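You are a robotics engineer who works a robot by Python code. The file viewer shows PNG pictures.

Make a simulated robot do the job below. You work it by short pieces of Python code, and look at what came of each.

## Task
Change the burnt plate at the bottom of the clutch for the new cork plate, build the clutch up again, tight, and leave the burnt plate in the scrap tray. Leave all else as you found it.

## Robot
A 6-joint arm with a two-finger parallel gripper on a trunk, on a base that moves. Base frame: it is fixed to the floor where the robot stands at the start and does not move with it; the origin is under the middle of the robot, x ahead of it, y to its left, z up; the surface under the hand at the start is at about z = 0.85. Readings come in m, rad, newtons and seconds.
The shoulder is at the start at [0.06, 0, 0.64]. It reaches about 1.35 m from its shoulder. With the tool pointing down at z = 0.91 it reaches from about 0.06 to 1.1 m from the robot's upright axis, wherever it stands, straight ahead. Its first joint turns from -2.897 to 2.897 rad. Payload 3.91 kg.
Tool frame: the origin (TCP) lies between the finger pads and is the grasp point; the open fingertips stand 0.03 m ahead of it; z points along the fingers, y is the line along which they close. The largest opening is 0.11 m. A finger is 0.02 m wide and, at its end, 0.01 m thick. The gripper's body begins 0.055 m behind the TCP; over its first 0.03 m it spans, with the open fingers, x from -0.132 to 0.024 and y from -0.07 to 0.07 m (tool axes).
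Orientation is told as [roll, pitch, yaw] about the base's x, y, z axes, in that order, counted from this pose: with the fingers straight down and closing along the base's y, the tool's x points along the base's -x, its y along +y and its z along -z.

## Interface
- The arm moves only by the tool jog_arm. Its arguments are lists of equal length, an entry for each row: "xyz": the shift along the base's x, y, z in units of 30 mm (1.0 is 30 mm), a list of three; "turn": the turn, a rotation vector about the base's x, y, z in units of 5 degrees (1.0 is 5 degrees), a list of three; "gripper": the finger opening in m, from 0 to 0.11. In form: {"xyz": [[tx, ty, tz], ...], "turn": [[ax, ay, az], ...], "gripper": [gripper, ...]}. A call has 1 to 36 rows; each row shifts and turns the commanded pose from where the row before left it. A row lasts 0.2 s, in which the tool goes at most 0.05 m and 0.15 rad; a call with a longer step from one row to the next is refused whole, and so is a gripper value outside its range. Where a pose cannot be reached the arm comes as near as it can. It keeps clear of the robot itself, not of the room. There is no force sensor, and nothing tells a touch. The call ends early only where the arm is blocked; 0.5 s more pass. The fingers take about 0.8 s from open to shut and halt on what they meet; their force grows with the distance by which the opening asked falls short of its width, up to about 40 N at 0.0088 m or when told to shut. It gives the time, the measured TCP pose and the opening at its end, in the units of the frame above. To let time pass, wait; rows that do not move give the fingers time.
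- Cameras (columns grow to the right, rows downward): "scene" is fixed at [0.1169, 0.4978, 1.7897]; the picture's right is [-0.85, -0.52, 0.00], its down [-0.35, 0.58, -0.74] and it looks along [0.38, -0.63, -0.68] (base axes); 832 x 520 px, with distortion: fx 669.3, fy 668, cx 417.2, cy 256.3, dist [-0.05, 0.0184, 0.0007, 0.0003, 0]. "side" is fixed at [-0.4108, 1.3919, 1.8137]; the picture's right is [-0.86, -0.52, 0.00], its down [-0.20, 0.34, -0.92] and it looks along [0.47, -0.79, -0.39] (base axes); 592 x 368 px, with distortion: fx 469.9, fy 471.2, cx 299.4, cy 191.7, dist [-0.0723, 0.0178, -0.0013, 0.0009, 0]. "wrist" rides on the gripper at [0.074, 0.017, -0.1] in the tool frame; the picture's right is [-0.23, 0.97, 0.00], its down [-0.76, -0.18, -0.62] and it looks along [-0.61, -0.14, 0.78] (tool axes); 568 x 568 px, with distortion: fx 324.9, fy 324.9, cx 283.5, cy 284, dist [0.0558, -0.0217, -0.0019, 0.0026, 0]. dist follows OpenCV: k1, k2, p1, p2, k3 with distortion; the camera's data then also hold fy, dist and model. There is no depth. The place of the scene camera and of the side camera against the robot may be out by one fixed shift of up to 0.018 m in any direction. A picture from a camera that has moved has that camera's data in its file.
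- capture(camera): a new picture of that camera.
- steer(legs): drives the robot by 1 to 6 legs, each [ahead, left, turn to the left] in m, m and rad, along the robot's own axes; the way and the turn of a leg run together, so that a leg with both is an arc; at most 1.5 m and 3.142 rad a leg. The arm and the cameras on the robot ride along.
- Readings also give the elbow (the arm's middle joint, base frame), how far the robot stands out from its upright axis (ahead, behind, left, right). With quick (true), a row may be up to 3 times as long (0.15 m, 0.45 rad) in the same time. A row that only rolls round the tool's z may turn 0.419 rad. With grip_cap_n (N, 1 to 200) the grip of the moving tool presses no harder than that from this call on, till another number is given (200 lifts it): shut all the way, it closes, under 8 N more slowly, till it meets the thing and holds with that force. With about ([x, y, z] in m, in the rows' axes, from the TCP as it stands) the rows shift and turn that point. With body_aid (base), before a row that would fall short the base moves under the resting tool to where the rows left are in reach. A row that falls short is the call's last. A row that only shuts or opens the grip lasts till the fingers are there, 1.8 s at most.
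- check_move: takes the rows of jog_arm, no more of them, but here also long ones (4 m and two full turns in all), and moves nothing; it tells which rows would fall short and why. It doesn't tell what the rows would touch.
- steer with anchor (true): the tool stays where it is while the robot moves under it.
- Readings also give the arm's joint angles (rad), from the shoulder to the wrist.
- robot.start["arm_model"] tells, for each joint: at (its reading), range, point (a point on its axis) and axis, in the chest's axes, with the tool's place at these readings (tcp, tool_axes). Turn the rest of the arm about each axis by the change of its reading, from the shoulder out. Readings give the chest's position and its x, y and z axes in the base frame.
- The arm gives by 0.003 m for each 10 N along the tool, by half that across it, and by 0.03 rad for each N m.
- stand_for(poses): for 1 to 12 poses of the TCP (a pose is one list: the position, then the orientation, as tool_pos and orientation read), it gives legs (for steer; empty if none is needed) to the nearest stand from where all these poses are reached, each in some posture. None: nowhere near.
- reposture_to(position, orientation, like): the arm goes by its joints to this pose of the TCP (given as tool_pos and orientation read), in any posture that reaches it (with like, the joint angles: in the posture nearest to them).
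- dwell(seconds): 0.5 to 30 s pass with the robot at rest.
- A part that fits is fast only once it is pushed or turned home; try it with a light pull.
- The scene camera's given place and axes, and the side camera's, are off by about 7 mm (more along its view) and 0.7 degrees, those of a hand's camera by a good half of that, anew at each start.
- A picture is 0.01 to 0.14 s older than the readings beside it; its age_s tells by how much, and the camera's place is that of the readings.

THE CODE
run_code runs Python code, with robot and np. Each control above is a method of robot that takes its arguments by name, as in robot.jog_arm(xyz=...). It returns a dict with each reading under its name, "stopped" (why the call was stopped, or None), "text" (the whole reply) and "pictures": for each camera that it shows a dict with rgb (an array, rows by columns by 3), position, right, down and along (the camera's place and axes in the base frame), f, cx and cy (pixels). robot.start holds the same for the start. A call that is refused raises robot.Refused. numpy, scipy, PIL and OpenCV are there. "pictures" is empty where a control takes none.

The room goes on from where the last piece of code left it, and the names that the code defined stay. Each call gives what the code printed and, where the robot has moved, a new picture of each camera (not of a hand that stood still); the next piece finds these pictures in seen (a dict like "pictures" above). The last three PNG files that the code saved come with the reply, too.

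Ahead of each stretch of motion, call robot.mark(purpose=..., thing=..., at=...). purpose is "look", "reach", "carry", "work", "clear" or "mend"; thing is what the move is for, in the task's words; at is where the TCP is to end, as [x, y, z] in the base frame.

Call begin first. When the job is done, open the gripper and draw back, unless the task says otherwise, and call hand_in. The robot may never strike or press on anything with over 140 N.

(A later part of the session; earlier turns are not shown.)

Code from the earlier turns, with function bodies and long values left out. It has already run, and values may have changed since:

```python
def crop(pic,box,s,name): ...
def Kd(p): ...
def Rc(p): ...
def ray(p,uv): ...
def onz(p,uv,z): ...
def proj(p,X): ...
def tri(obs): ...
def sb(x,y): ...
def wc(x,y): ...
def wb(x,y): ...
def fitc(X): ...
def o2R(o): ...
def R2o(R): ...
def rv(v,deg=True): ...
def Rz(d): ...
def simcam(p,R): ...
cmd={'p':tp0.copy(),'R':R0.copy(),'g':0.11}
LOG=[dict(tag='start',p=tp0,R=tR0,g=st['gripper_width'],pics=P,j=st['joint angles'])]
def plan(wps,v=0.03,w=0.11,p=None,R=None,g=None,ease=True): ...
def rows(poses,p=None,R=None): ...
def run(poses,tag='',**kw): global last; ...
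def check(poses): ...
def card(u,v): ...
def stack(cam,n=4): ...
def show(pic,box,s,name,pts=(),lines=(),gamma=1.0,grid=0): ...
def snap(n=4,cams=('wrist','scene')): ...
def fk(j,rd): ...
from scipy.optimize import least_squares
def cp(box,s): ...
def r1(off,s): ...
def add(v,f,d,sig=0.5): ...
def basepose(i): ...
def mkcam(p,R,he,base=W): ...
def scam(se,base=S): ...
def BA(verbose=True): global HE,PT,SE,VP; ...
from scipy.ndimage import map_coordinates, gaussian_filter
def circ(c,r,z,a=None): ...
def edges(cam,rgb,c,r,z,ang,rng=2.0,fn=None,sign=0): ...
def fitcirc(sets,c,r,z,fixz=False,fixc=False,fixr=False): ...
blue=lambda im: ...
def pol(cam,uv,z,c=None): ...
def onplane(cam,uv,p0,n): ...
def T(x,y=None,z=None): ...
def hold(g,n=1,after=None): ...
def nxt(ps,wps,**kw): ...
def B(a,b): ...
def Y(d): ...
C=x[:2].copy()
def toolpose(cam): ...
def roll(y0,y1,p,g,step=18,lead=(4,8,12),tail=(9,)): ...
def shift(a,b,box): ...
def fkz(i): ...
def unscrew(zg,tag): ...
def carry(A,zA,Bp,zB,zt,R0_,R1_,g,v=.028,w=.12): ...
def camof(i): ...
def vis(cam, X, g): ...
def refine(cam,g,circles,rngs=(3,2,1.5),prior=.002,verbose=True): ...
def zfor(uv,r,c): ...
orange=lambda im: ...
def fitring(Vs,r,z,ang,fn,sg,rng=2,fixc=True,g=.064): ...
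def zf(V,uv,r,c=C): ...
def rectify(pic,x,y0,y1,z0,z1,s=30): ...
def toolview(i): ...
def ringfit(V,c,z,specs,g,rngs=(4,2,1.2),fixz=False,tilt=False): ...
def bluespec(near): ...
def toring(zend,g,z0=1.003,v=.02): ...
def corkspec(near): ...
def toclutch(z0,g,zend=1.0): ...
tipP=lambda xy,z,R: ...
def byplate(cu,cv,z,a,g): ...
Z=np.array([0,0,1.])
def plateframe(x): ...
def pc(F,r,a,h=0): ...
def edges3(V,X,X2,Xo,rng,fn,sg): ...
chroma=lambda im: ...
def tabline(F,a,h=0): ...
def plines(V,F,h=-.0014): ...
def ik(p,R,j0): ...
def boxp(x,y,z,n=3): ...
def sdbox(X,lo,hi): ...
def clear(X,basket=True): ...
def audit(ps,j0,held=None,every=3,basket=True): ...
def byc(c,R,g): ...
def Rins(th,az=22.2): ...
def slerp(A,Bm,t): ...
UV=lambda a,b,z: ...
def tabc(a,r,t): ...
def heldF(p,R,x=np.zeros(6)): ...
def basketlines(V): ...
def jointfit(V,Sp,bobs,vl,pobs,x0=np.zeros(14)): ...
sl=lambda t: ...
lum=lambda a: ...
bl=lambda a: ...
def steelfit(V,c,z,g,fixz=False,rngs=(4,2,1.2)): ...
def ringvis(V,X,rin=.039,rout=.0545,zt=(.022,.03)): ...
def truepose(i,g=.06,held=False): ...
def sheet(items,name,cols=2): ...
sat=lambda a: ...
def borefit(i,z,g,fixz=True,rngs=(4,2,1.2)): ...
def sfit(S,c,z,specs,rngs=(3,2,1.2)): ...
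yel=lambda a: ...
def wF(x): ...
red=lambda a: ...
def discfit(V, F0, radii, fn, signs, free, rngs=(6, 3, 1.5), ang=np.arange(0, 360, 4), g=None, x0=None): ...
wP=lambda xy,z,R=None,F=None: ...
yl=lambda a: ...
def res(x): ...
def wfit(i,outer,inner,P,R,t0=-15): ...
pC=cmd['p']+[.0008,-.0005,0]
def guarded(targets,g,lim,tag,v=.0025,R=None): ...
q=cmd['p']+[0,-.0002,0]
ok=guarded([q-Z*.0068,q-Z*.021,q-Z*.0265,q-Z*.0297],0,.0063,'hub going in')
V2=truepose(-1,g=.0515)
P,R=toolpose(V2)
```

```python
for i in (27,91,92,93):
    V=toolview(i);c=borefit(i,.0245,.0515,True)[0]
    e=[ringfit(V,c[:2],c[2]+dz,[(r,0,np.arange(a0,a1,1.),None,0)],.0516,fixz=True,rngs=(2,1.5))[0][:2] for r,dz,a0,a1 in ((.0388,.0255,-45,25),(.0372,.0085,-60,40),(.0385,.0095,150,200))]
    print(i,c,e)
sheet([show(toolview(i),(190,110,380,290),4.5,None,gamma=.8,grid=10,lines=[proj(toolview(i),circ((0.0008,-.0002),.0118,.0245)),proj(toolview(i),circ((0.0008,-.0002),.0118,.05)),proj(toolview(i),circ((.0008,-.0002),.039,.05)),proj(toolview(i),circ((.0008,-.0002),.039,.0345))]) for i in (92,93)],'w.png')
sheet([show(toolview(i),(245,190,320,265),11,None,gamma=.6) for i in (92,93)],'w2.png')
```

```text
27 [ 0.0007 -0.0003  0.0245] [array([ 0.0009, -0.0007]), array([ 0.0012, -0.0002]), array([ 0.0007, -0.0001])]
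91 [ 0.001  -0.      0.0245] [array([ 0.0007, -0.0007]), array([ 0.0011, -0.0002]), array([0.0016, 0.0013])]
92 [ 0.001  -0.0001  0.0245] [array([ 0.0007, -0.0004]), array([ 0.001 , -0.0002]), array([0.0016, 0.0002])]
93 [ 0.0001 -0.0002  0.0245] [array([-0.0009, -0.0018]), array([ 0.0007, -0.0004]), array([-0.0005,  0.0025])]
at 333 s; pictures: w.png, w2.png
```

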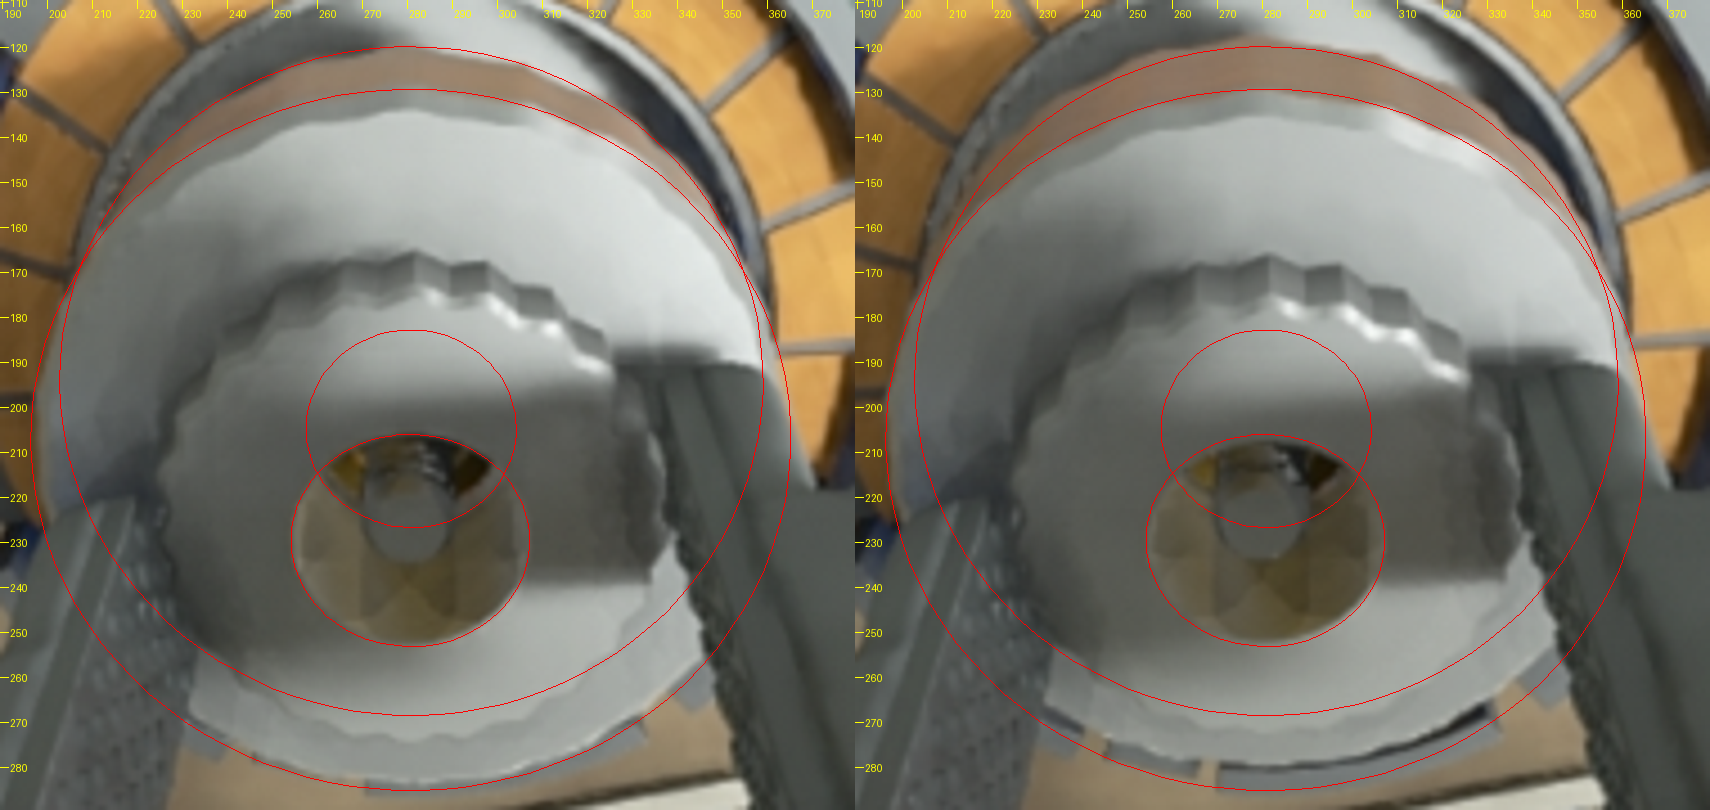

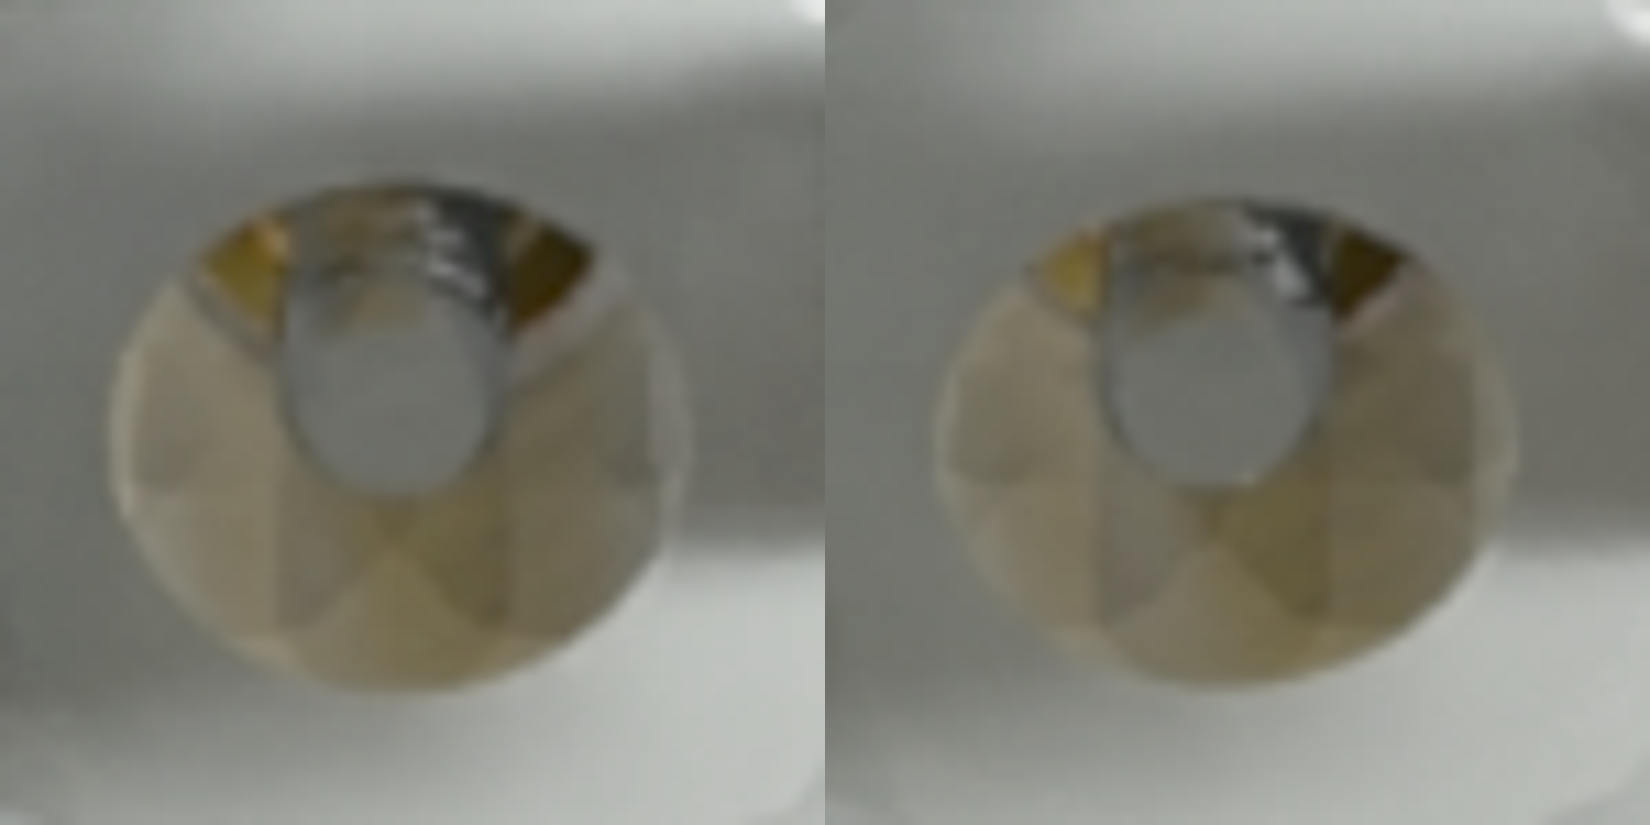

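```python
robot.mark(purpose='mend',thing='hub',at=list(T(C,.9617)))
q=LOG[92]['cp']+[-.0002,-.0006,.0005]
run(plan([(q,None,0)],v=.003),'hub unloaded');d=snap(4)
V2=truepose(-1,g=.0515);P,R=toolpose(V2);print(P,'fk',fkz(-1),'P-cp',P-cmd['p'],-R[:,2])
sheet([show(toolview(i),(190,110,380,290),4.5,None,gamma=.8,grid=10,lines=[proj(toolview(i),circ((0.0008,-.0002),.0118,.0245)),proj(toolview(i),circ((0.0008,-.0002),.0118,.05)),proj(toolview(i),circ((.0008,-.0002),.039,.05)),proj(toolview(i),circ((.0008,-.0002),.039,.0345))]) for i in (92,-1)],'w.png')
sheet([show(toolview(i),(245,190,320,265),11,None,gamma=.6) for i in (92,-1)],'w2.png')
```

```text
94 hub unloaded t 334.3 pos [ 0.5072 -0.266   0.99  ] err mm [2.1 3.3 2. ] rot err deg [ 0.11 -0.07 -0.02] grip 0.0514 stopped None j [ 0.54 -0.13  0.    1.85  0.    1.42 -0.4 ]
refine shift mm [-0.17  0.62  0.85] n 59 med 0.07
[ 0.5067 -0.266   0.9911] fk [ 0.5044 -0.2666  0.9923] P-cp [0.0016 0.0033 0.0031] [-0.0009 -0.0015  1.    ]
at 334 s; pictures: scene, wrist, side, w.png, w2.png
```

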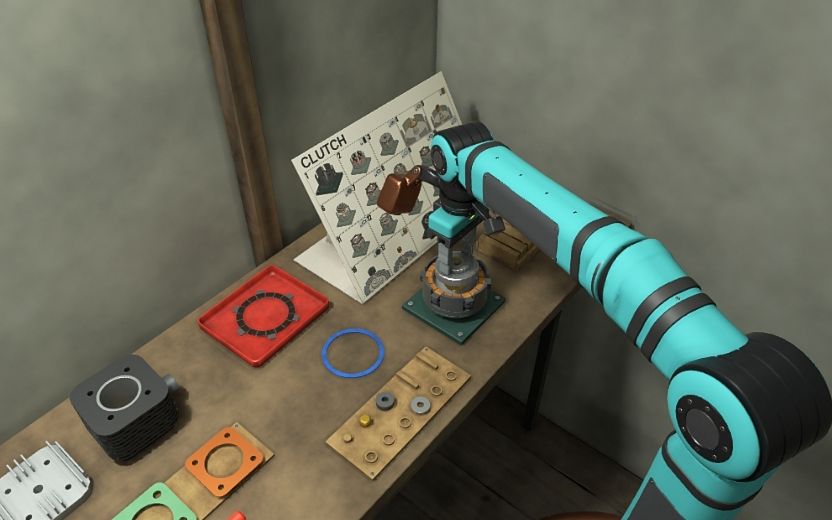

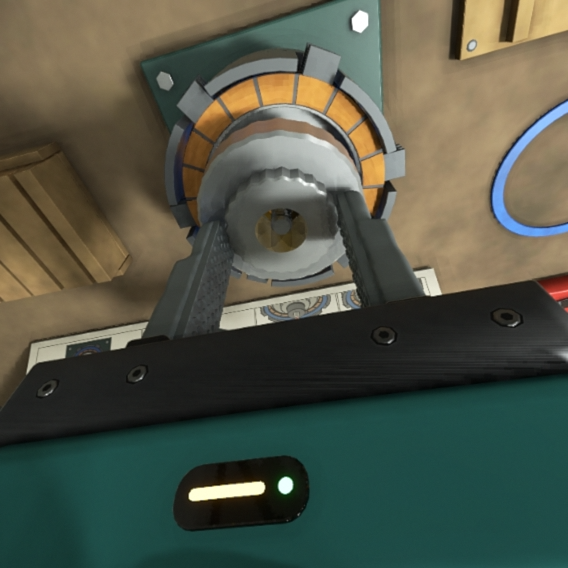

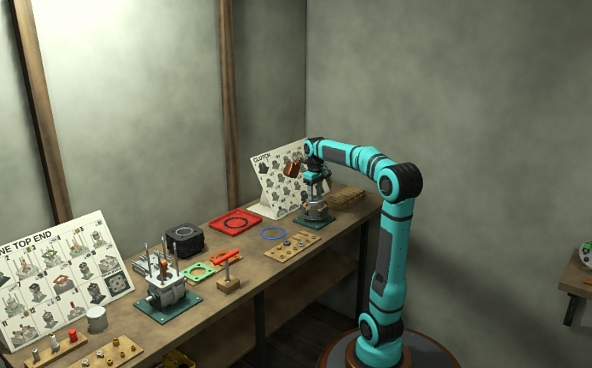

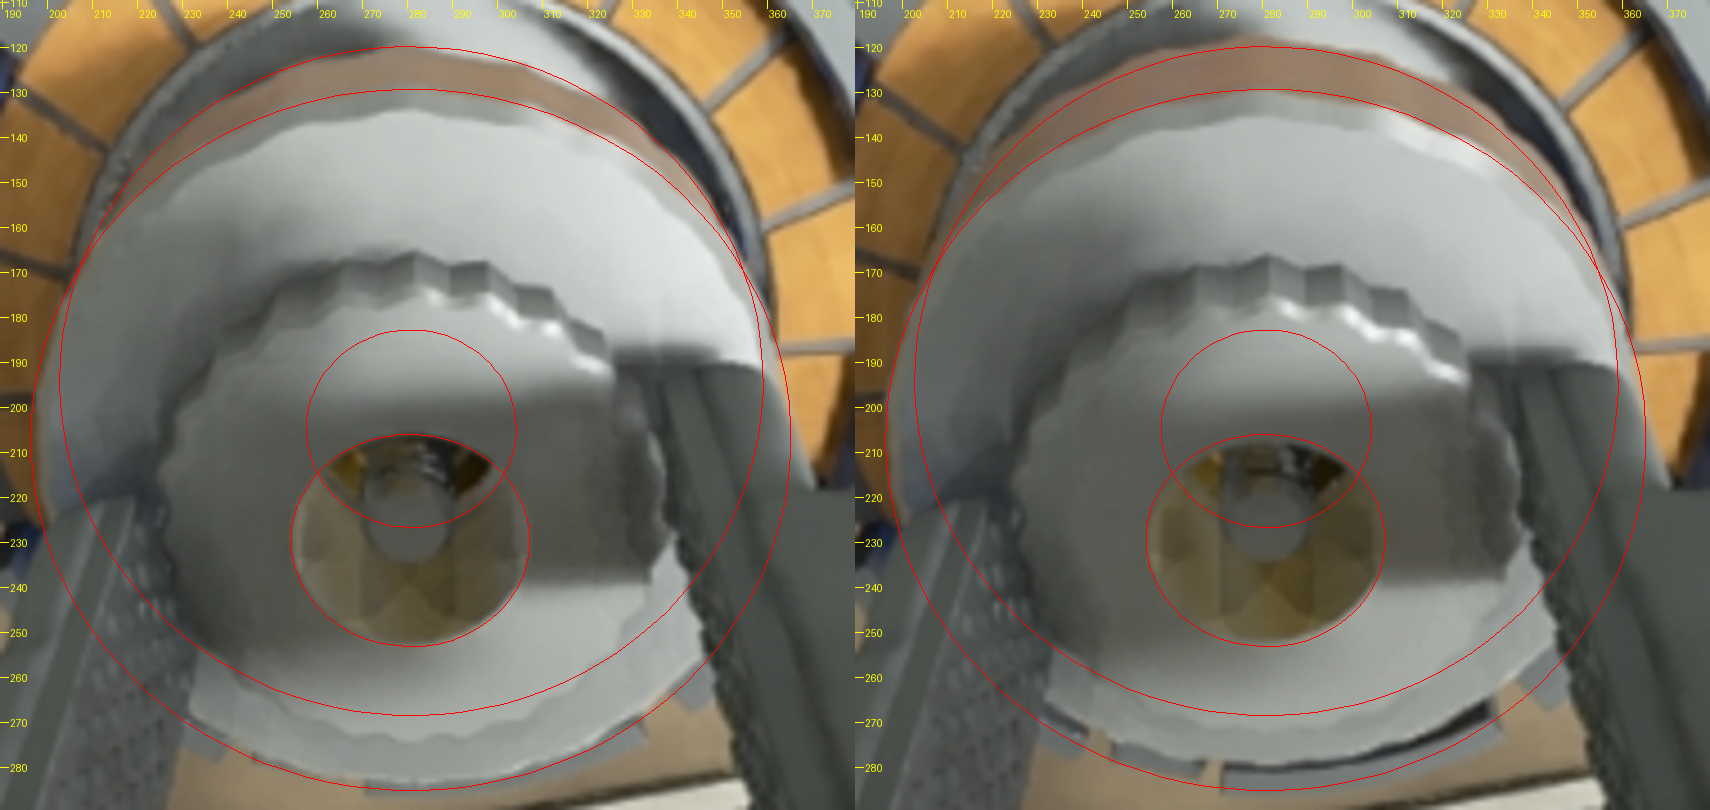

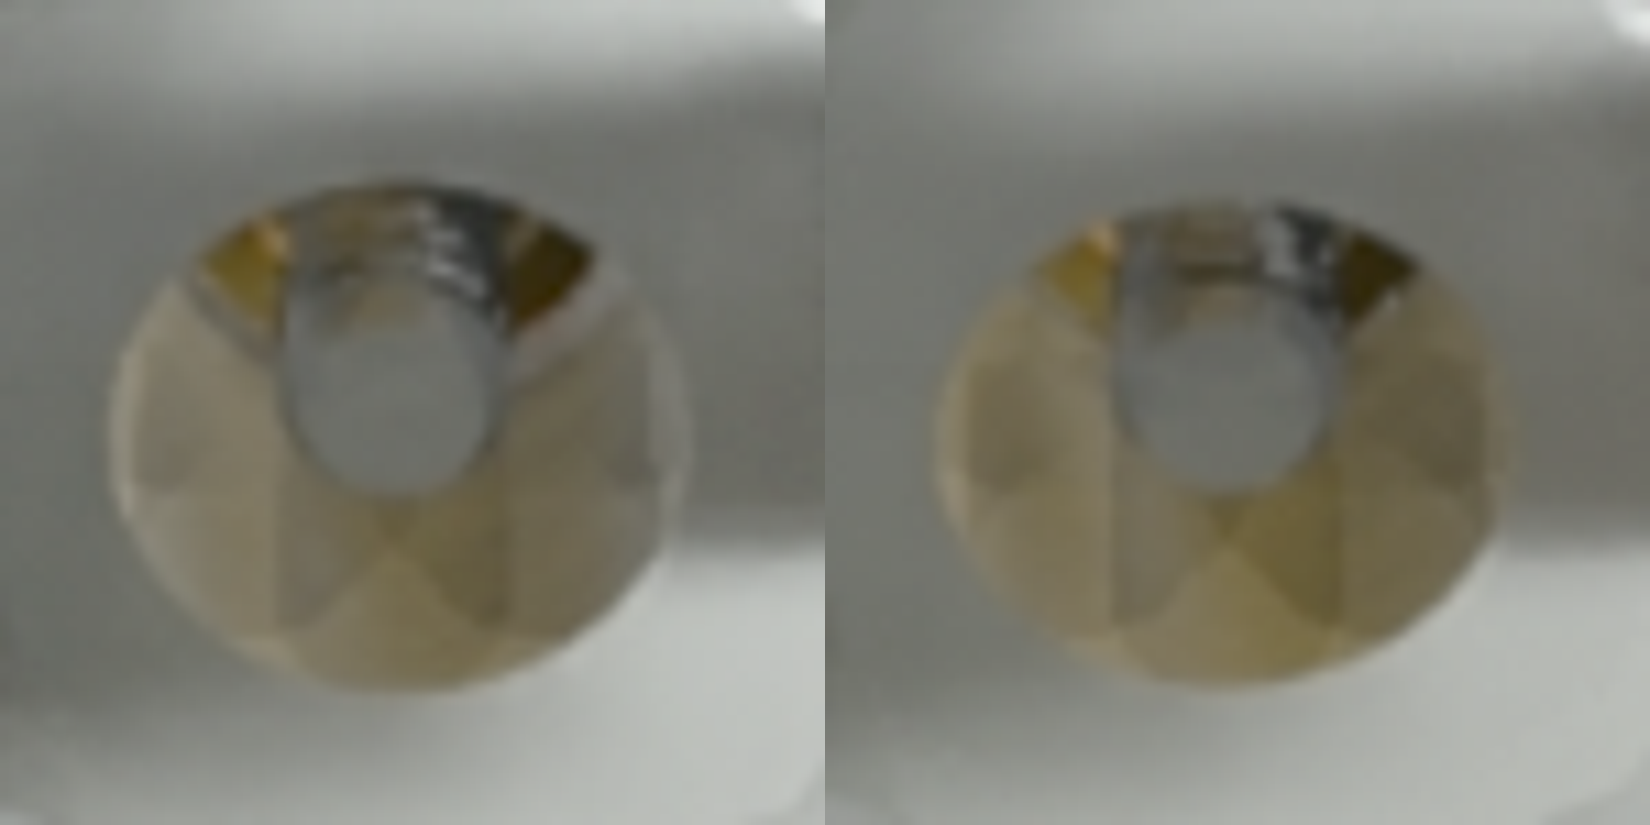

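```python
def hubmotion(i0,i1,x0=(0,0,0,0,4.)):
    V0,V1=toolview(i0),toolview(i1);c=np.array([.0008,-.0002])
    specs=[(.0118,.0245,np.arange(0,360,4.)),(.0247,.0245,np.r_[np.arange(-50,40,1.5),np.arange(140,215,1.5)]),(.0257,.0335,np.arange(-50,30,1.5)),(.0372,.033,np.arange(-65,50,1.5)),(.0385,.05,np.arange(-45,25,1.)),(.0383,.0345,np.arange(160,205,1.5))]
    X=[];Nn=[];ids=[]
    for k,(r,z,a) in enumerate(specs):
        e,n,ok,st=edges3(V0,circ(c,r,z,a),circ(c,r,z,a+.5),circ(c,r+.001,z,a),2.2,lambda im:im.mean(2)+(im[...,0]-im[...,2])*-.5,0)
        ok&=st>np.percentile(st,25);X.append(onz(V0,e[ok],z));Nn.append(n[ok]);ids+= [k]*ok.sum()
    X=np.concatenate(X);Nn=np.concatenate(Nn);ids=np.array(ids);piv=np.array([.0008,-.0002,.03])
    mv=lambda x,X:piv+(X-piv)@rv([x[3],x[4],0]).T+np.array(x[:3])*1e-3
    img=gaussian_filter((lambda im:im.mean(2)+(im[...,0]-im[...,2])*-.5)(V1['rgb'].astype(float)),.6)
    img0=gaussian_filter((lambda im:im.mean(2)+(im[...,0]-im[...,2])*-.5)(V0['rgb'].astype(float)),.6)
    def grad(img,uv,s):
        pts=uv[:,None]+s[None,:,None]*Nn[:,None];return np.gradient(map_coordinates(img,[pts[...,1],pts[...,0]],order=3),axis=1),pts
    sg=np.sign(grad(img0,proj(V0,X),np.array([-.1,0,.1]))[0][:,1])
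    x=np.array(x0,float)
    for rg in (2.5,1.5,1.2):
        s=np.arange(-rg,rg+.01,.1);g_,pts=grad(img,proj(V1,mv(x,X)),s);k=(g_*sg[:,None]).argmax(1);ok=(k>0)&(k<len(s)-1);e=pts[np.arange(len(X)),k]
        r_=least_squares(lambda x:np.r_[((proj(V1,mv(x,X))-e)*Nn).sum(1)[ok]/.3,x[1]/.1,x[3]/.5],x,loss='cauchy');x=r_.x
    rr=((proj(V1,mv(x,X))-e)*Nn).sum(1)
    print('motion',x.round(2),'n',ok.sum(),[round(float(np.median(rr[(ids==k)&ok])),2) for k in range(len(specs))])
    return (mv(x,np.array([[.0008,-.0002,.0508]]))[0],rv([x[3],x[4],0]))
for t in (4,-4): Fh=hubmotion(92,94,(0,0,0,0,t));print(Fh[0])
hubmotion(27,92,(0,0,0,0,0))
```

```text
motion [ 0.14 -0.05 -0.    0.11  4.61] n 252 [-0.01, -0.11, 0.1, -0.1, 0.12, 0.09]
[ 0.0026 -0.0003  0.0507]
motion [-0.92 -0.26  0.81 -0.4  -4.29] n 161 [0.27, 0.1, -0.11, -0.02, -0.01, -0.06]
[-0.0017 -0.0003  0.0516]
motion [-0.52  0.01  1.5  -0.13  0.32] n 232 [-0.11, -0.01, -0.01, -0.01, 0.18, 0.2]
at 334 s; pictures: none, as the robot has not moved
```

```python
q=cmd['p'].copy();R_=cmd['R'].copy()
seq=[(.001,0,.0005),(.0017,.0002,.0003),(.0017,.0002,-.001),(.0016,.0002,-.0022),(.0010,.0001,-.0026),(.0003,0,-.0029),(.0001,0,-.0038),(.0002,0,-.005)]
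run([(q+s_,R_,0) for s_ in seq],'hub hooked');d=snap(3)
V2=truepose(-1,g=.0515);P,R=toolpose(V2);print(P,'fk',fkz(-1),'lag',fkz(-1)-cmd['p'],'foot',P+R@[.0021,-.0003,.052]-np.r_[C,0])
hubmotion(92,-1,(0,0,0,0,4.6))
sheet([show(toolview(i),(245,190,320,265),11,None,gamma=.6) for i in (94,-1)],'w2.png')
```

```text
95 hub hooked t 336.3 pos [ 0.5076 -0.2662  0.9859] err mm [2.3 3.1 2.9] rot err deg [ 0.11 -0.07 -0.08] grip 0.0514 stopped None j [ 0.54 -0.13  0.    1.86  0.    1.41 -0.4 ]
refine shift mm [-0.38  0.31  0.7 ] n 54 med 0.05
[ 0.5066 -0.2662  0.9861] fk [ 0.504  -0.2666  0.9874] lag [-0.0013  0.0027  0.0044] foot [-0.0012 -0.0002  0.934 ]
motion [ 0.16 -0.03 -0.04  0.14  4.6 ] n 242 [-0.01, -0.02, 0.11, -0.09, 0.09, 0.11]
at 336 s; pictures: scene, wrist, side, w2.png
```

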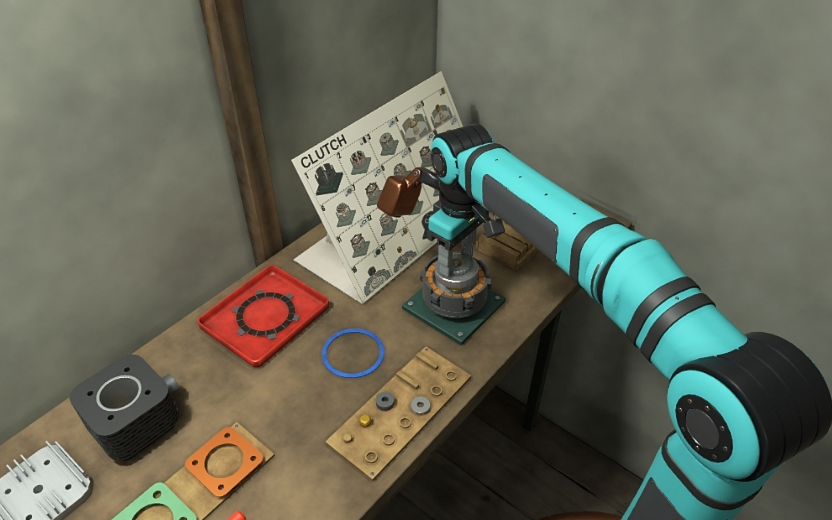

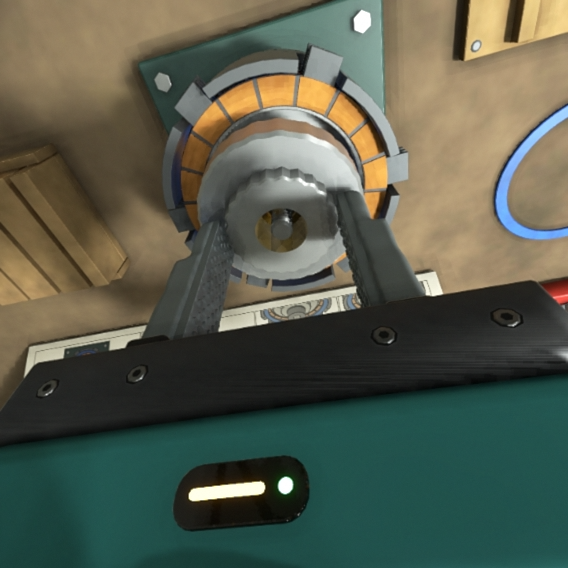

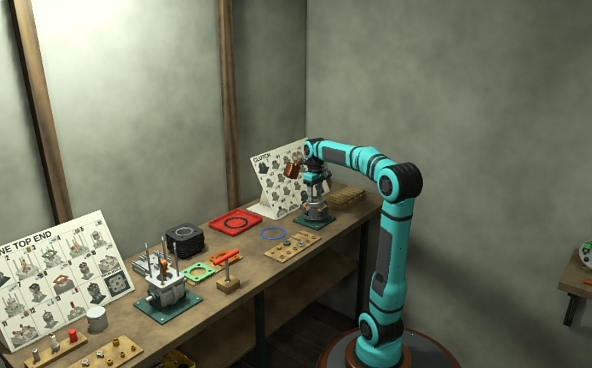

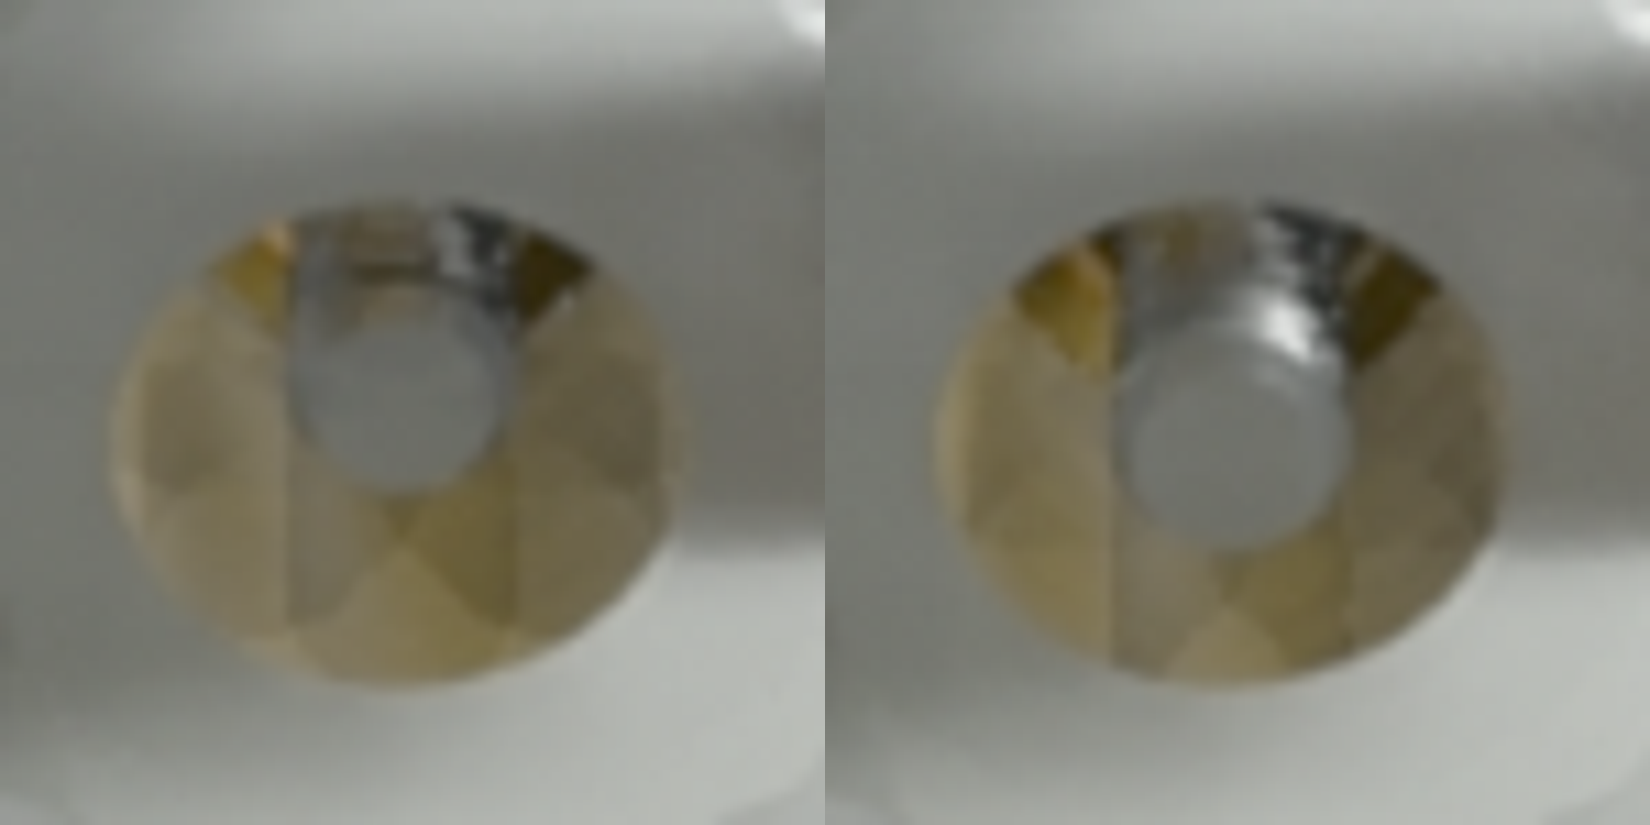

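```python
robot.mark(purpose='carry',thing='hub',at=list(T(C,.963)))
fh=np.array([.0021,-.0003,.052]);R0_=cmd['R'].copy();Rh=Y(-8)@rv([0,4.6,0]).T
f0=cmd['p']+R0_@fh
hp=lambda dz,dx=.0003,dy=0:f0+[dx,dy,dz]-Rh@fh
ps=[(f0+[.0003*t,0,-.003*t]-slerp(R0_,Rh,t)@fh,slerp(R0_,Rh,t),0) for t in (.2,.5,.8,1)]
ps=nxt(ps,[(hp(-.0135),Rh,0)],v=.003)
run(ps,'hub levelled');e=fkz(-1)-cmd['p'];print(fkz(-1),e)
ok=e[2]<.0062 and guarded([hp(-.0185),hp(-.0225)],0,.0062,'hub going in',v=.002)
d=snap(3)
V2=truepose(-1,g=.0515);P,R=toolpose(V2);print(ok,P,'fk',fkz(-1),'lag',fkz(-1)-cmd['p'],'foot',P+R@fh-np.r_[C,0])
hubmotion(92,-1,(0,0,0,0,4.6))
sheet([show(toolview(i),(130,30,440,340),2.8,None,gamma=.8) for i in (25,-1)],'w.png')
```

```text
96 hub levelled t 338.8 pos [ 0.5043 -0.2646  0.9728] err mm [2.8 4.1 3.3] rot err deg [-0.12 -0.02 -0.09] grip 0.0514 stopped None j [ 0.55 -0.16  0.    1.91  0.04  1.31 -0.42]
[ 0.5003 -0.2651  0.9738] [-0.0012  0.0036  0.0043]
97 hub going in 0 t 339.9 pos [ 0.5035 -0.2643  0.9697] err mm [2.  4.4 5.2] rot err deg [-0.01 -0.04 -0.08] grip 0.0514 stopped None j [ 0.56 -0.16  0.    1.92  0.04  1.31 -0.42]
  fk [ 0.5002 -0.2658  0.9722] lag [-0.0013  0.0029  0.0077]
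refine shift mm [-0.35  0.6   1.83] n 55 med 0.11
False [ 0.5026 -0.2653  0.9699] fk [ 0.5002 -0.2658  0.9722] lag [-0.0013  0.0029  0.0077] foot [-0.0011  0.      0.9179]
motion [ 0.21 -0.02 -0.1   0.2   4.79] n 206 [0.0, -0.1, 0.1, 0.01, 0.19, 0.13]
at 340 s; pictures: scene, wrist, side, w.png
```

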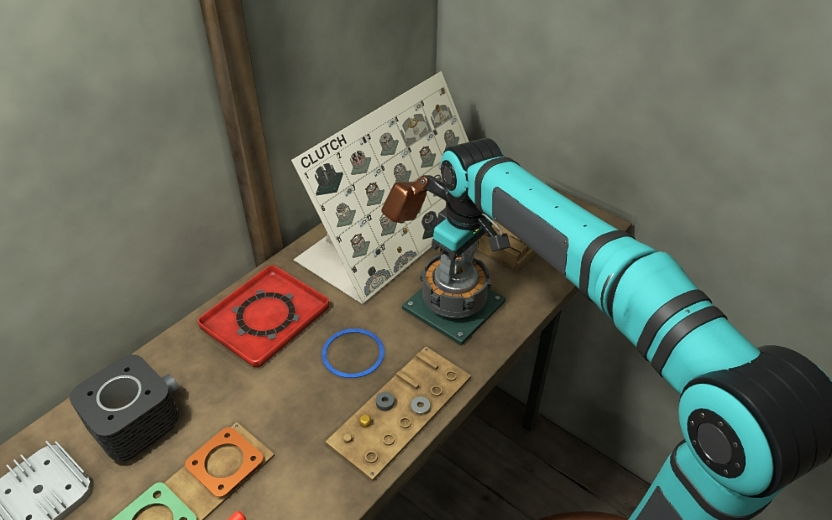

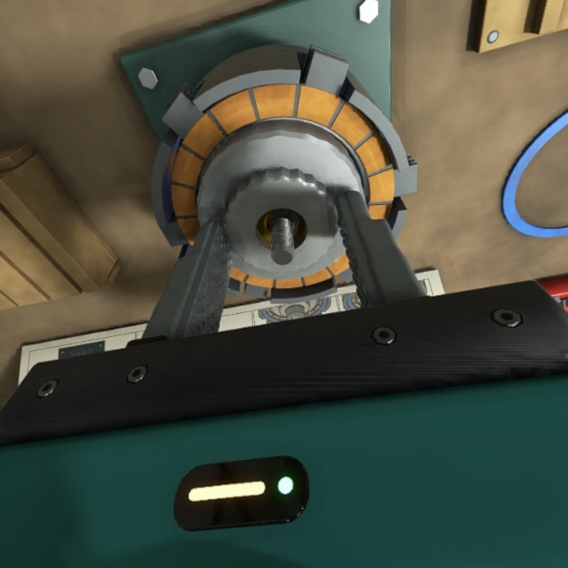

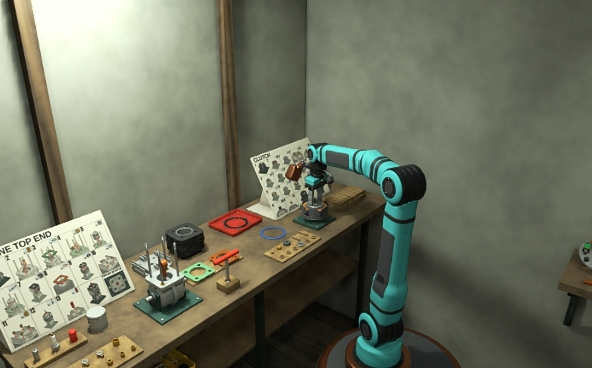

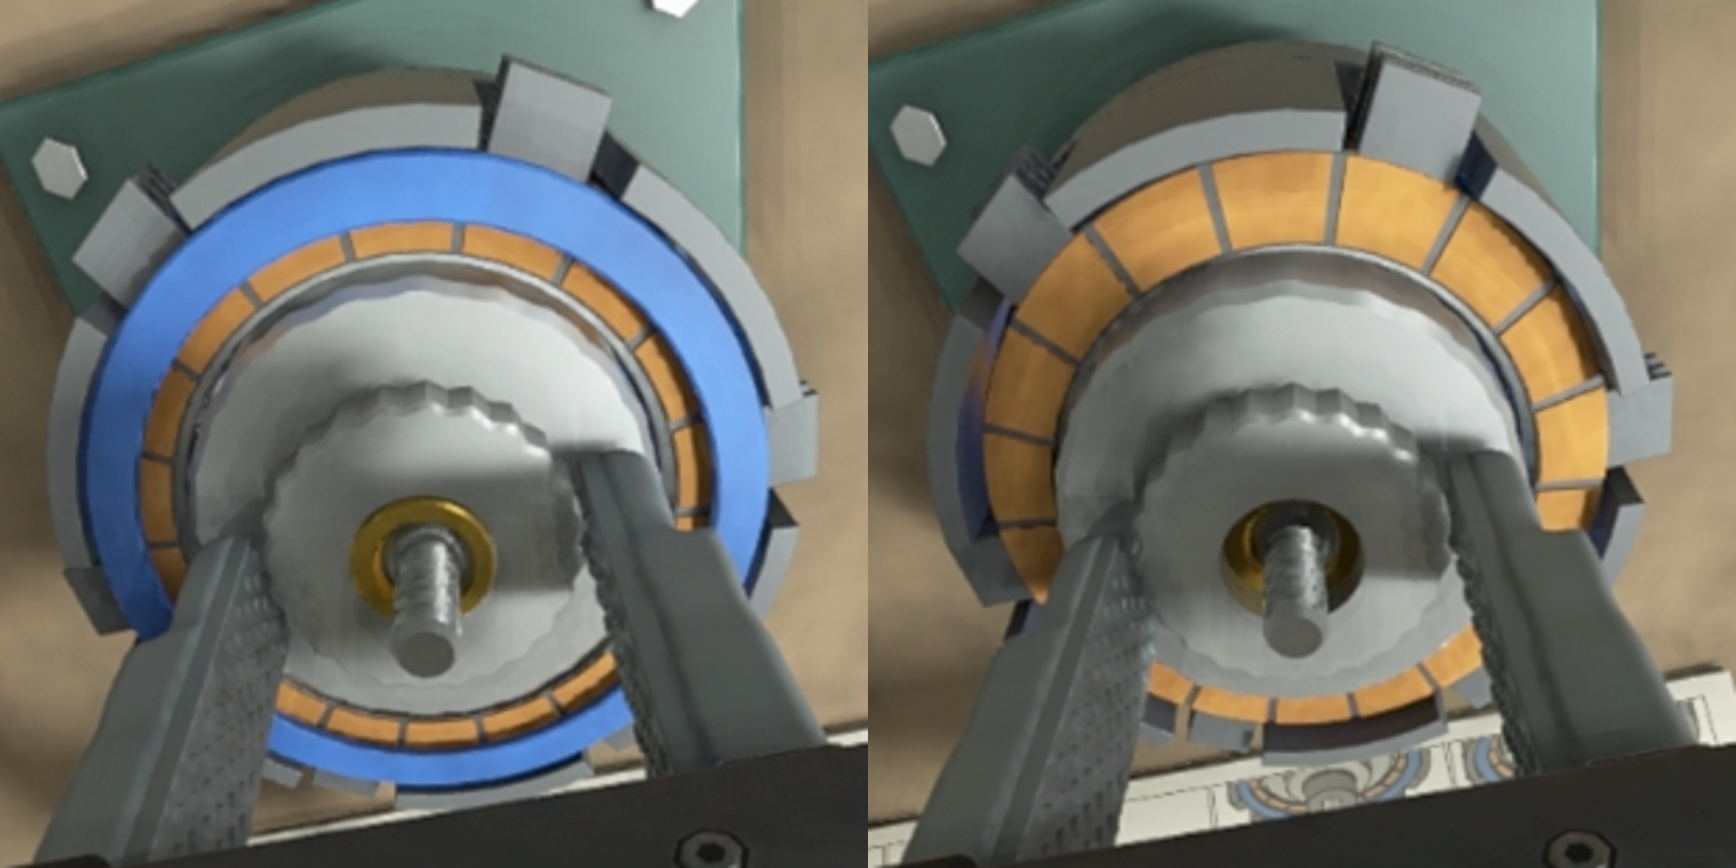

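```python
q=cmd['p'].copy()
seq=[(0,0,.002),(.0001,-.0004,.0032),(.0003,-.0008,.0032),(.0003,-.0008,.0022),(.0003,-.0007,.0012),(.0003,-.0007,.0003)]
run([(q+s_,Rh,0) for s_ in seq],'hub retry');e=fkz(-1)-cmd['p'];print(fkz(-1),e)
ok=e[2]<.006 and guarded([q+[.0003,-.0007,-.0042]],0,.0062,'hub going in',v=.0015)
d=snap(3)
V2=truepose(-1,g=.0515);P,R=toolpose(V2);print(ok,P,'fk',fkz(-1),'lag',fkz(-1)-cmd['p'],'foot',P+R@fh-np.r_[C,0])
hubmotion(92,-1,(0,0,0,0,4.6))
sheet([show(toolview(i),(130,30,440,340),2.8,None,gamma=.8) for i in (25,-1)],'w.png')
```

```text
98 hub retry t 341.3 pos [ 0.5035 -0.2665  0.9695] err mm [1.7 2.9 4.7] rot err deg [-0.01 -0.04 -0.08] grip 0.0514 stopped None j [ 0.56 -0.16  0.    1.92  0.04  1.31 -0.42]
[ 0.5008 -0.2662  0.9717] [-0.001   0.0032  0.0069]
refine shift mm [-0.18  0.94  2.05] n 54 med 0.06
False [ 0.5031 -0.2658  0.9708] fk [ 0.5008 -0.2662  0.9717] lag [-0.001   0.0032  0.0069] foot [-0.0007 -0.0006  0.9188]
motion [ 0.33 -0.03 -0.37  0.38  5.  ] n 207 [-0.05, -0.08, 0.1, 0.1, -0.33, -0.02]
at 341 s; pictures: scene, wrist, side, w.png
```

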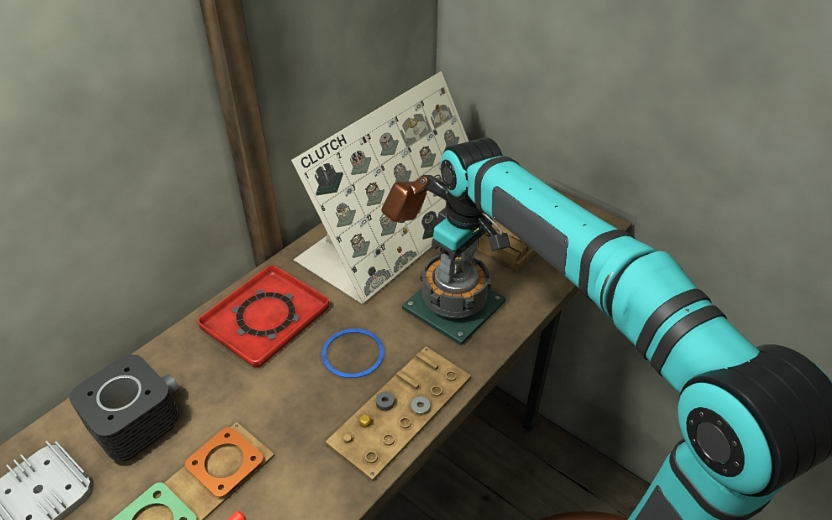

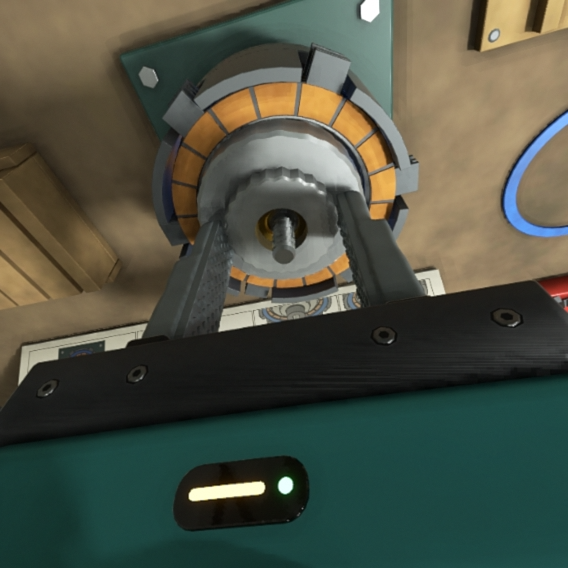

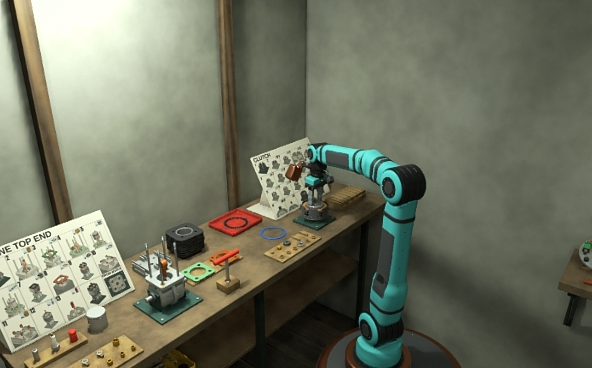

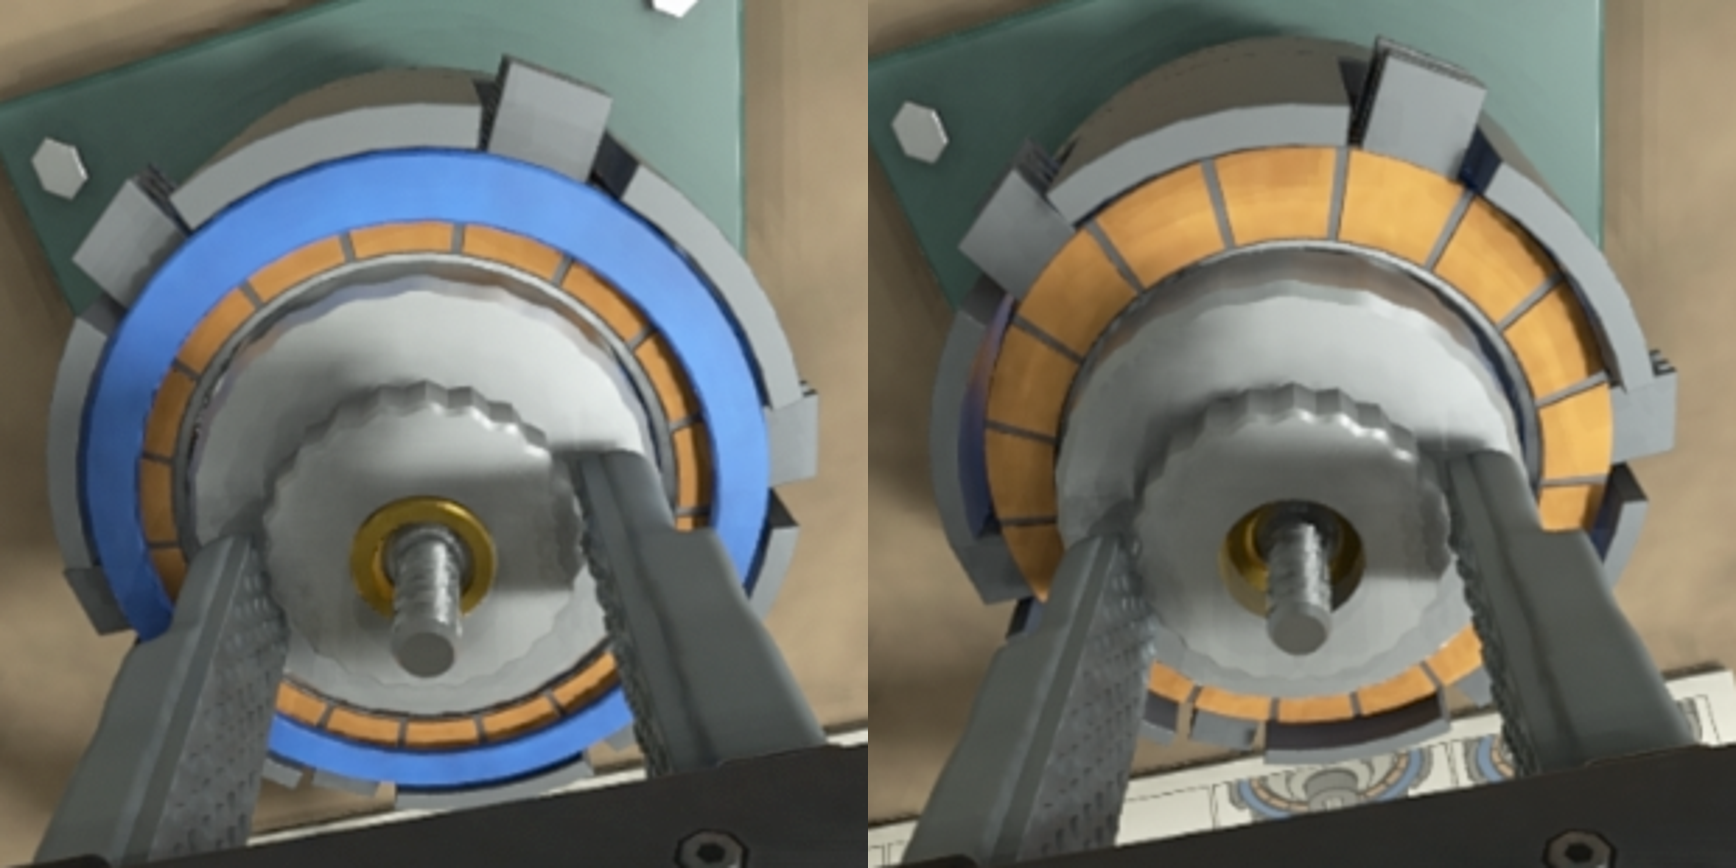

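```python
q=cmd['p']+[0,0,.0011]
seq=[(0,0),(.0003,.0004),(.0007,.0004),(.0009,.0008),(.0005,.0012),(0,.001),(-.0002,.0006),(.0003,.0005)]
run([(q+[a,b,0],Rh,0) for a,b in seq],'hub search');e=fkz(-1)-cmd['p'];print(fkz(-1),e)
d=snap(3)
V2=truepose(-1,g=.0515);P,R=toolpose(V2);print(P,'fk',fkz(-1),'lag',fkz(-1)-cmd['p'],'foot',P+R@fh-np.r_[C,0])
hubmotion(92,-1,(0,0,0,0,4.6))
sheet([show(toolview(i),(240,185,325,275),10,None,gamma=.6) for i in (98,-1)],'w.png')
```

```text
99 hub search t 343.1 pos [ 0.504  -0.2644  0.9697] err mm [1.9 4.5 3.8] rot err deg [-0.02 -0.15 -0.08] grip 0.0514 stopped None j [ 0.56 -0.16  0.    1.92  0.04  1.31 -0.42]
[ 0.5007 -0.2662  0.9712] [-0.0014  0.0027  0.0053]
refine shift mm [-0.6   0.57  1.58] n 56 med 0.09
[ 0.5029 -0.2653  0.9709] fk [ 0.5007 -0.2662  0.9712] lag [-0.0014  0.0027  0.0053] foot [-0.0007 -0.      0.9189]
motion [ 0.39  0.02 -0.46  0.3   5.06] n 210 [-0.08, -0.05, 0.19, 0.18, -0.34, -0.1]
at 343 s; pictures: scene, wrist, side, w.png
```

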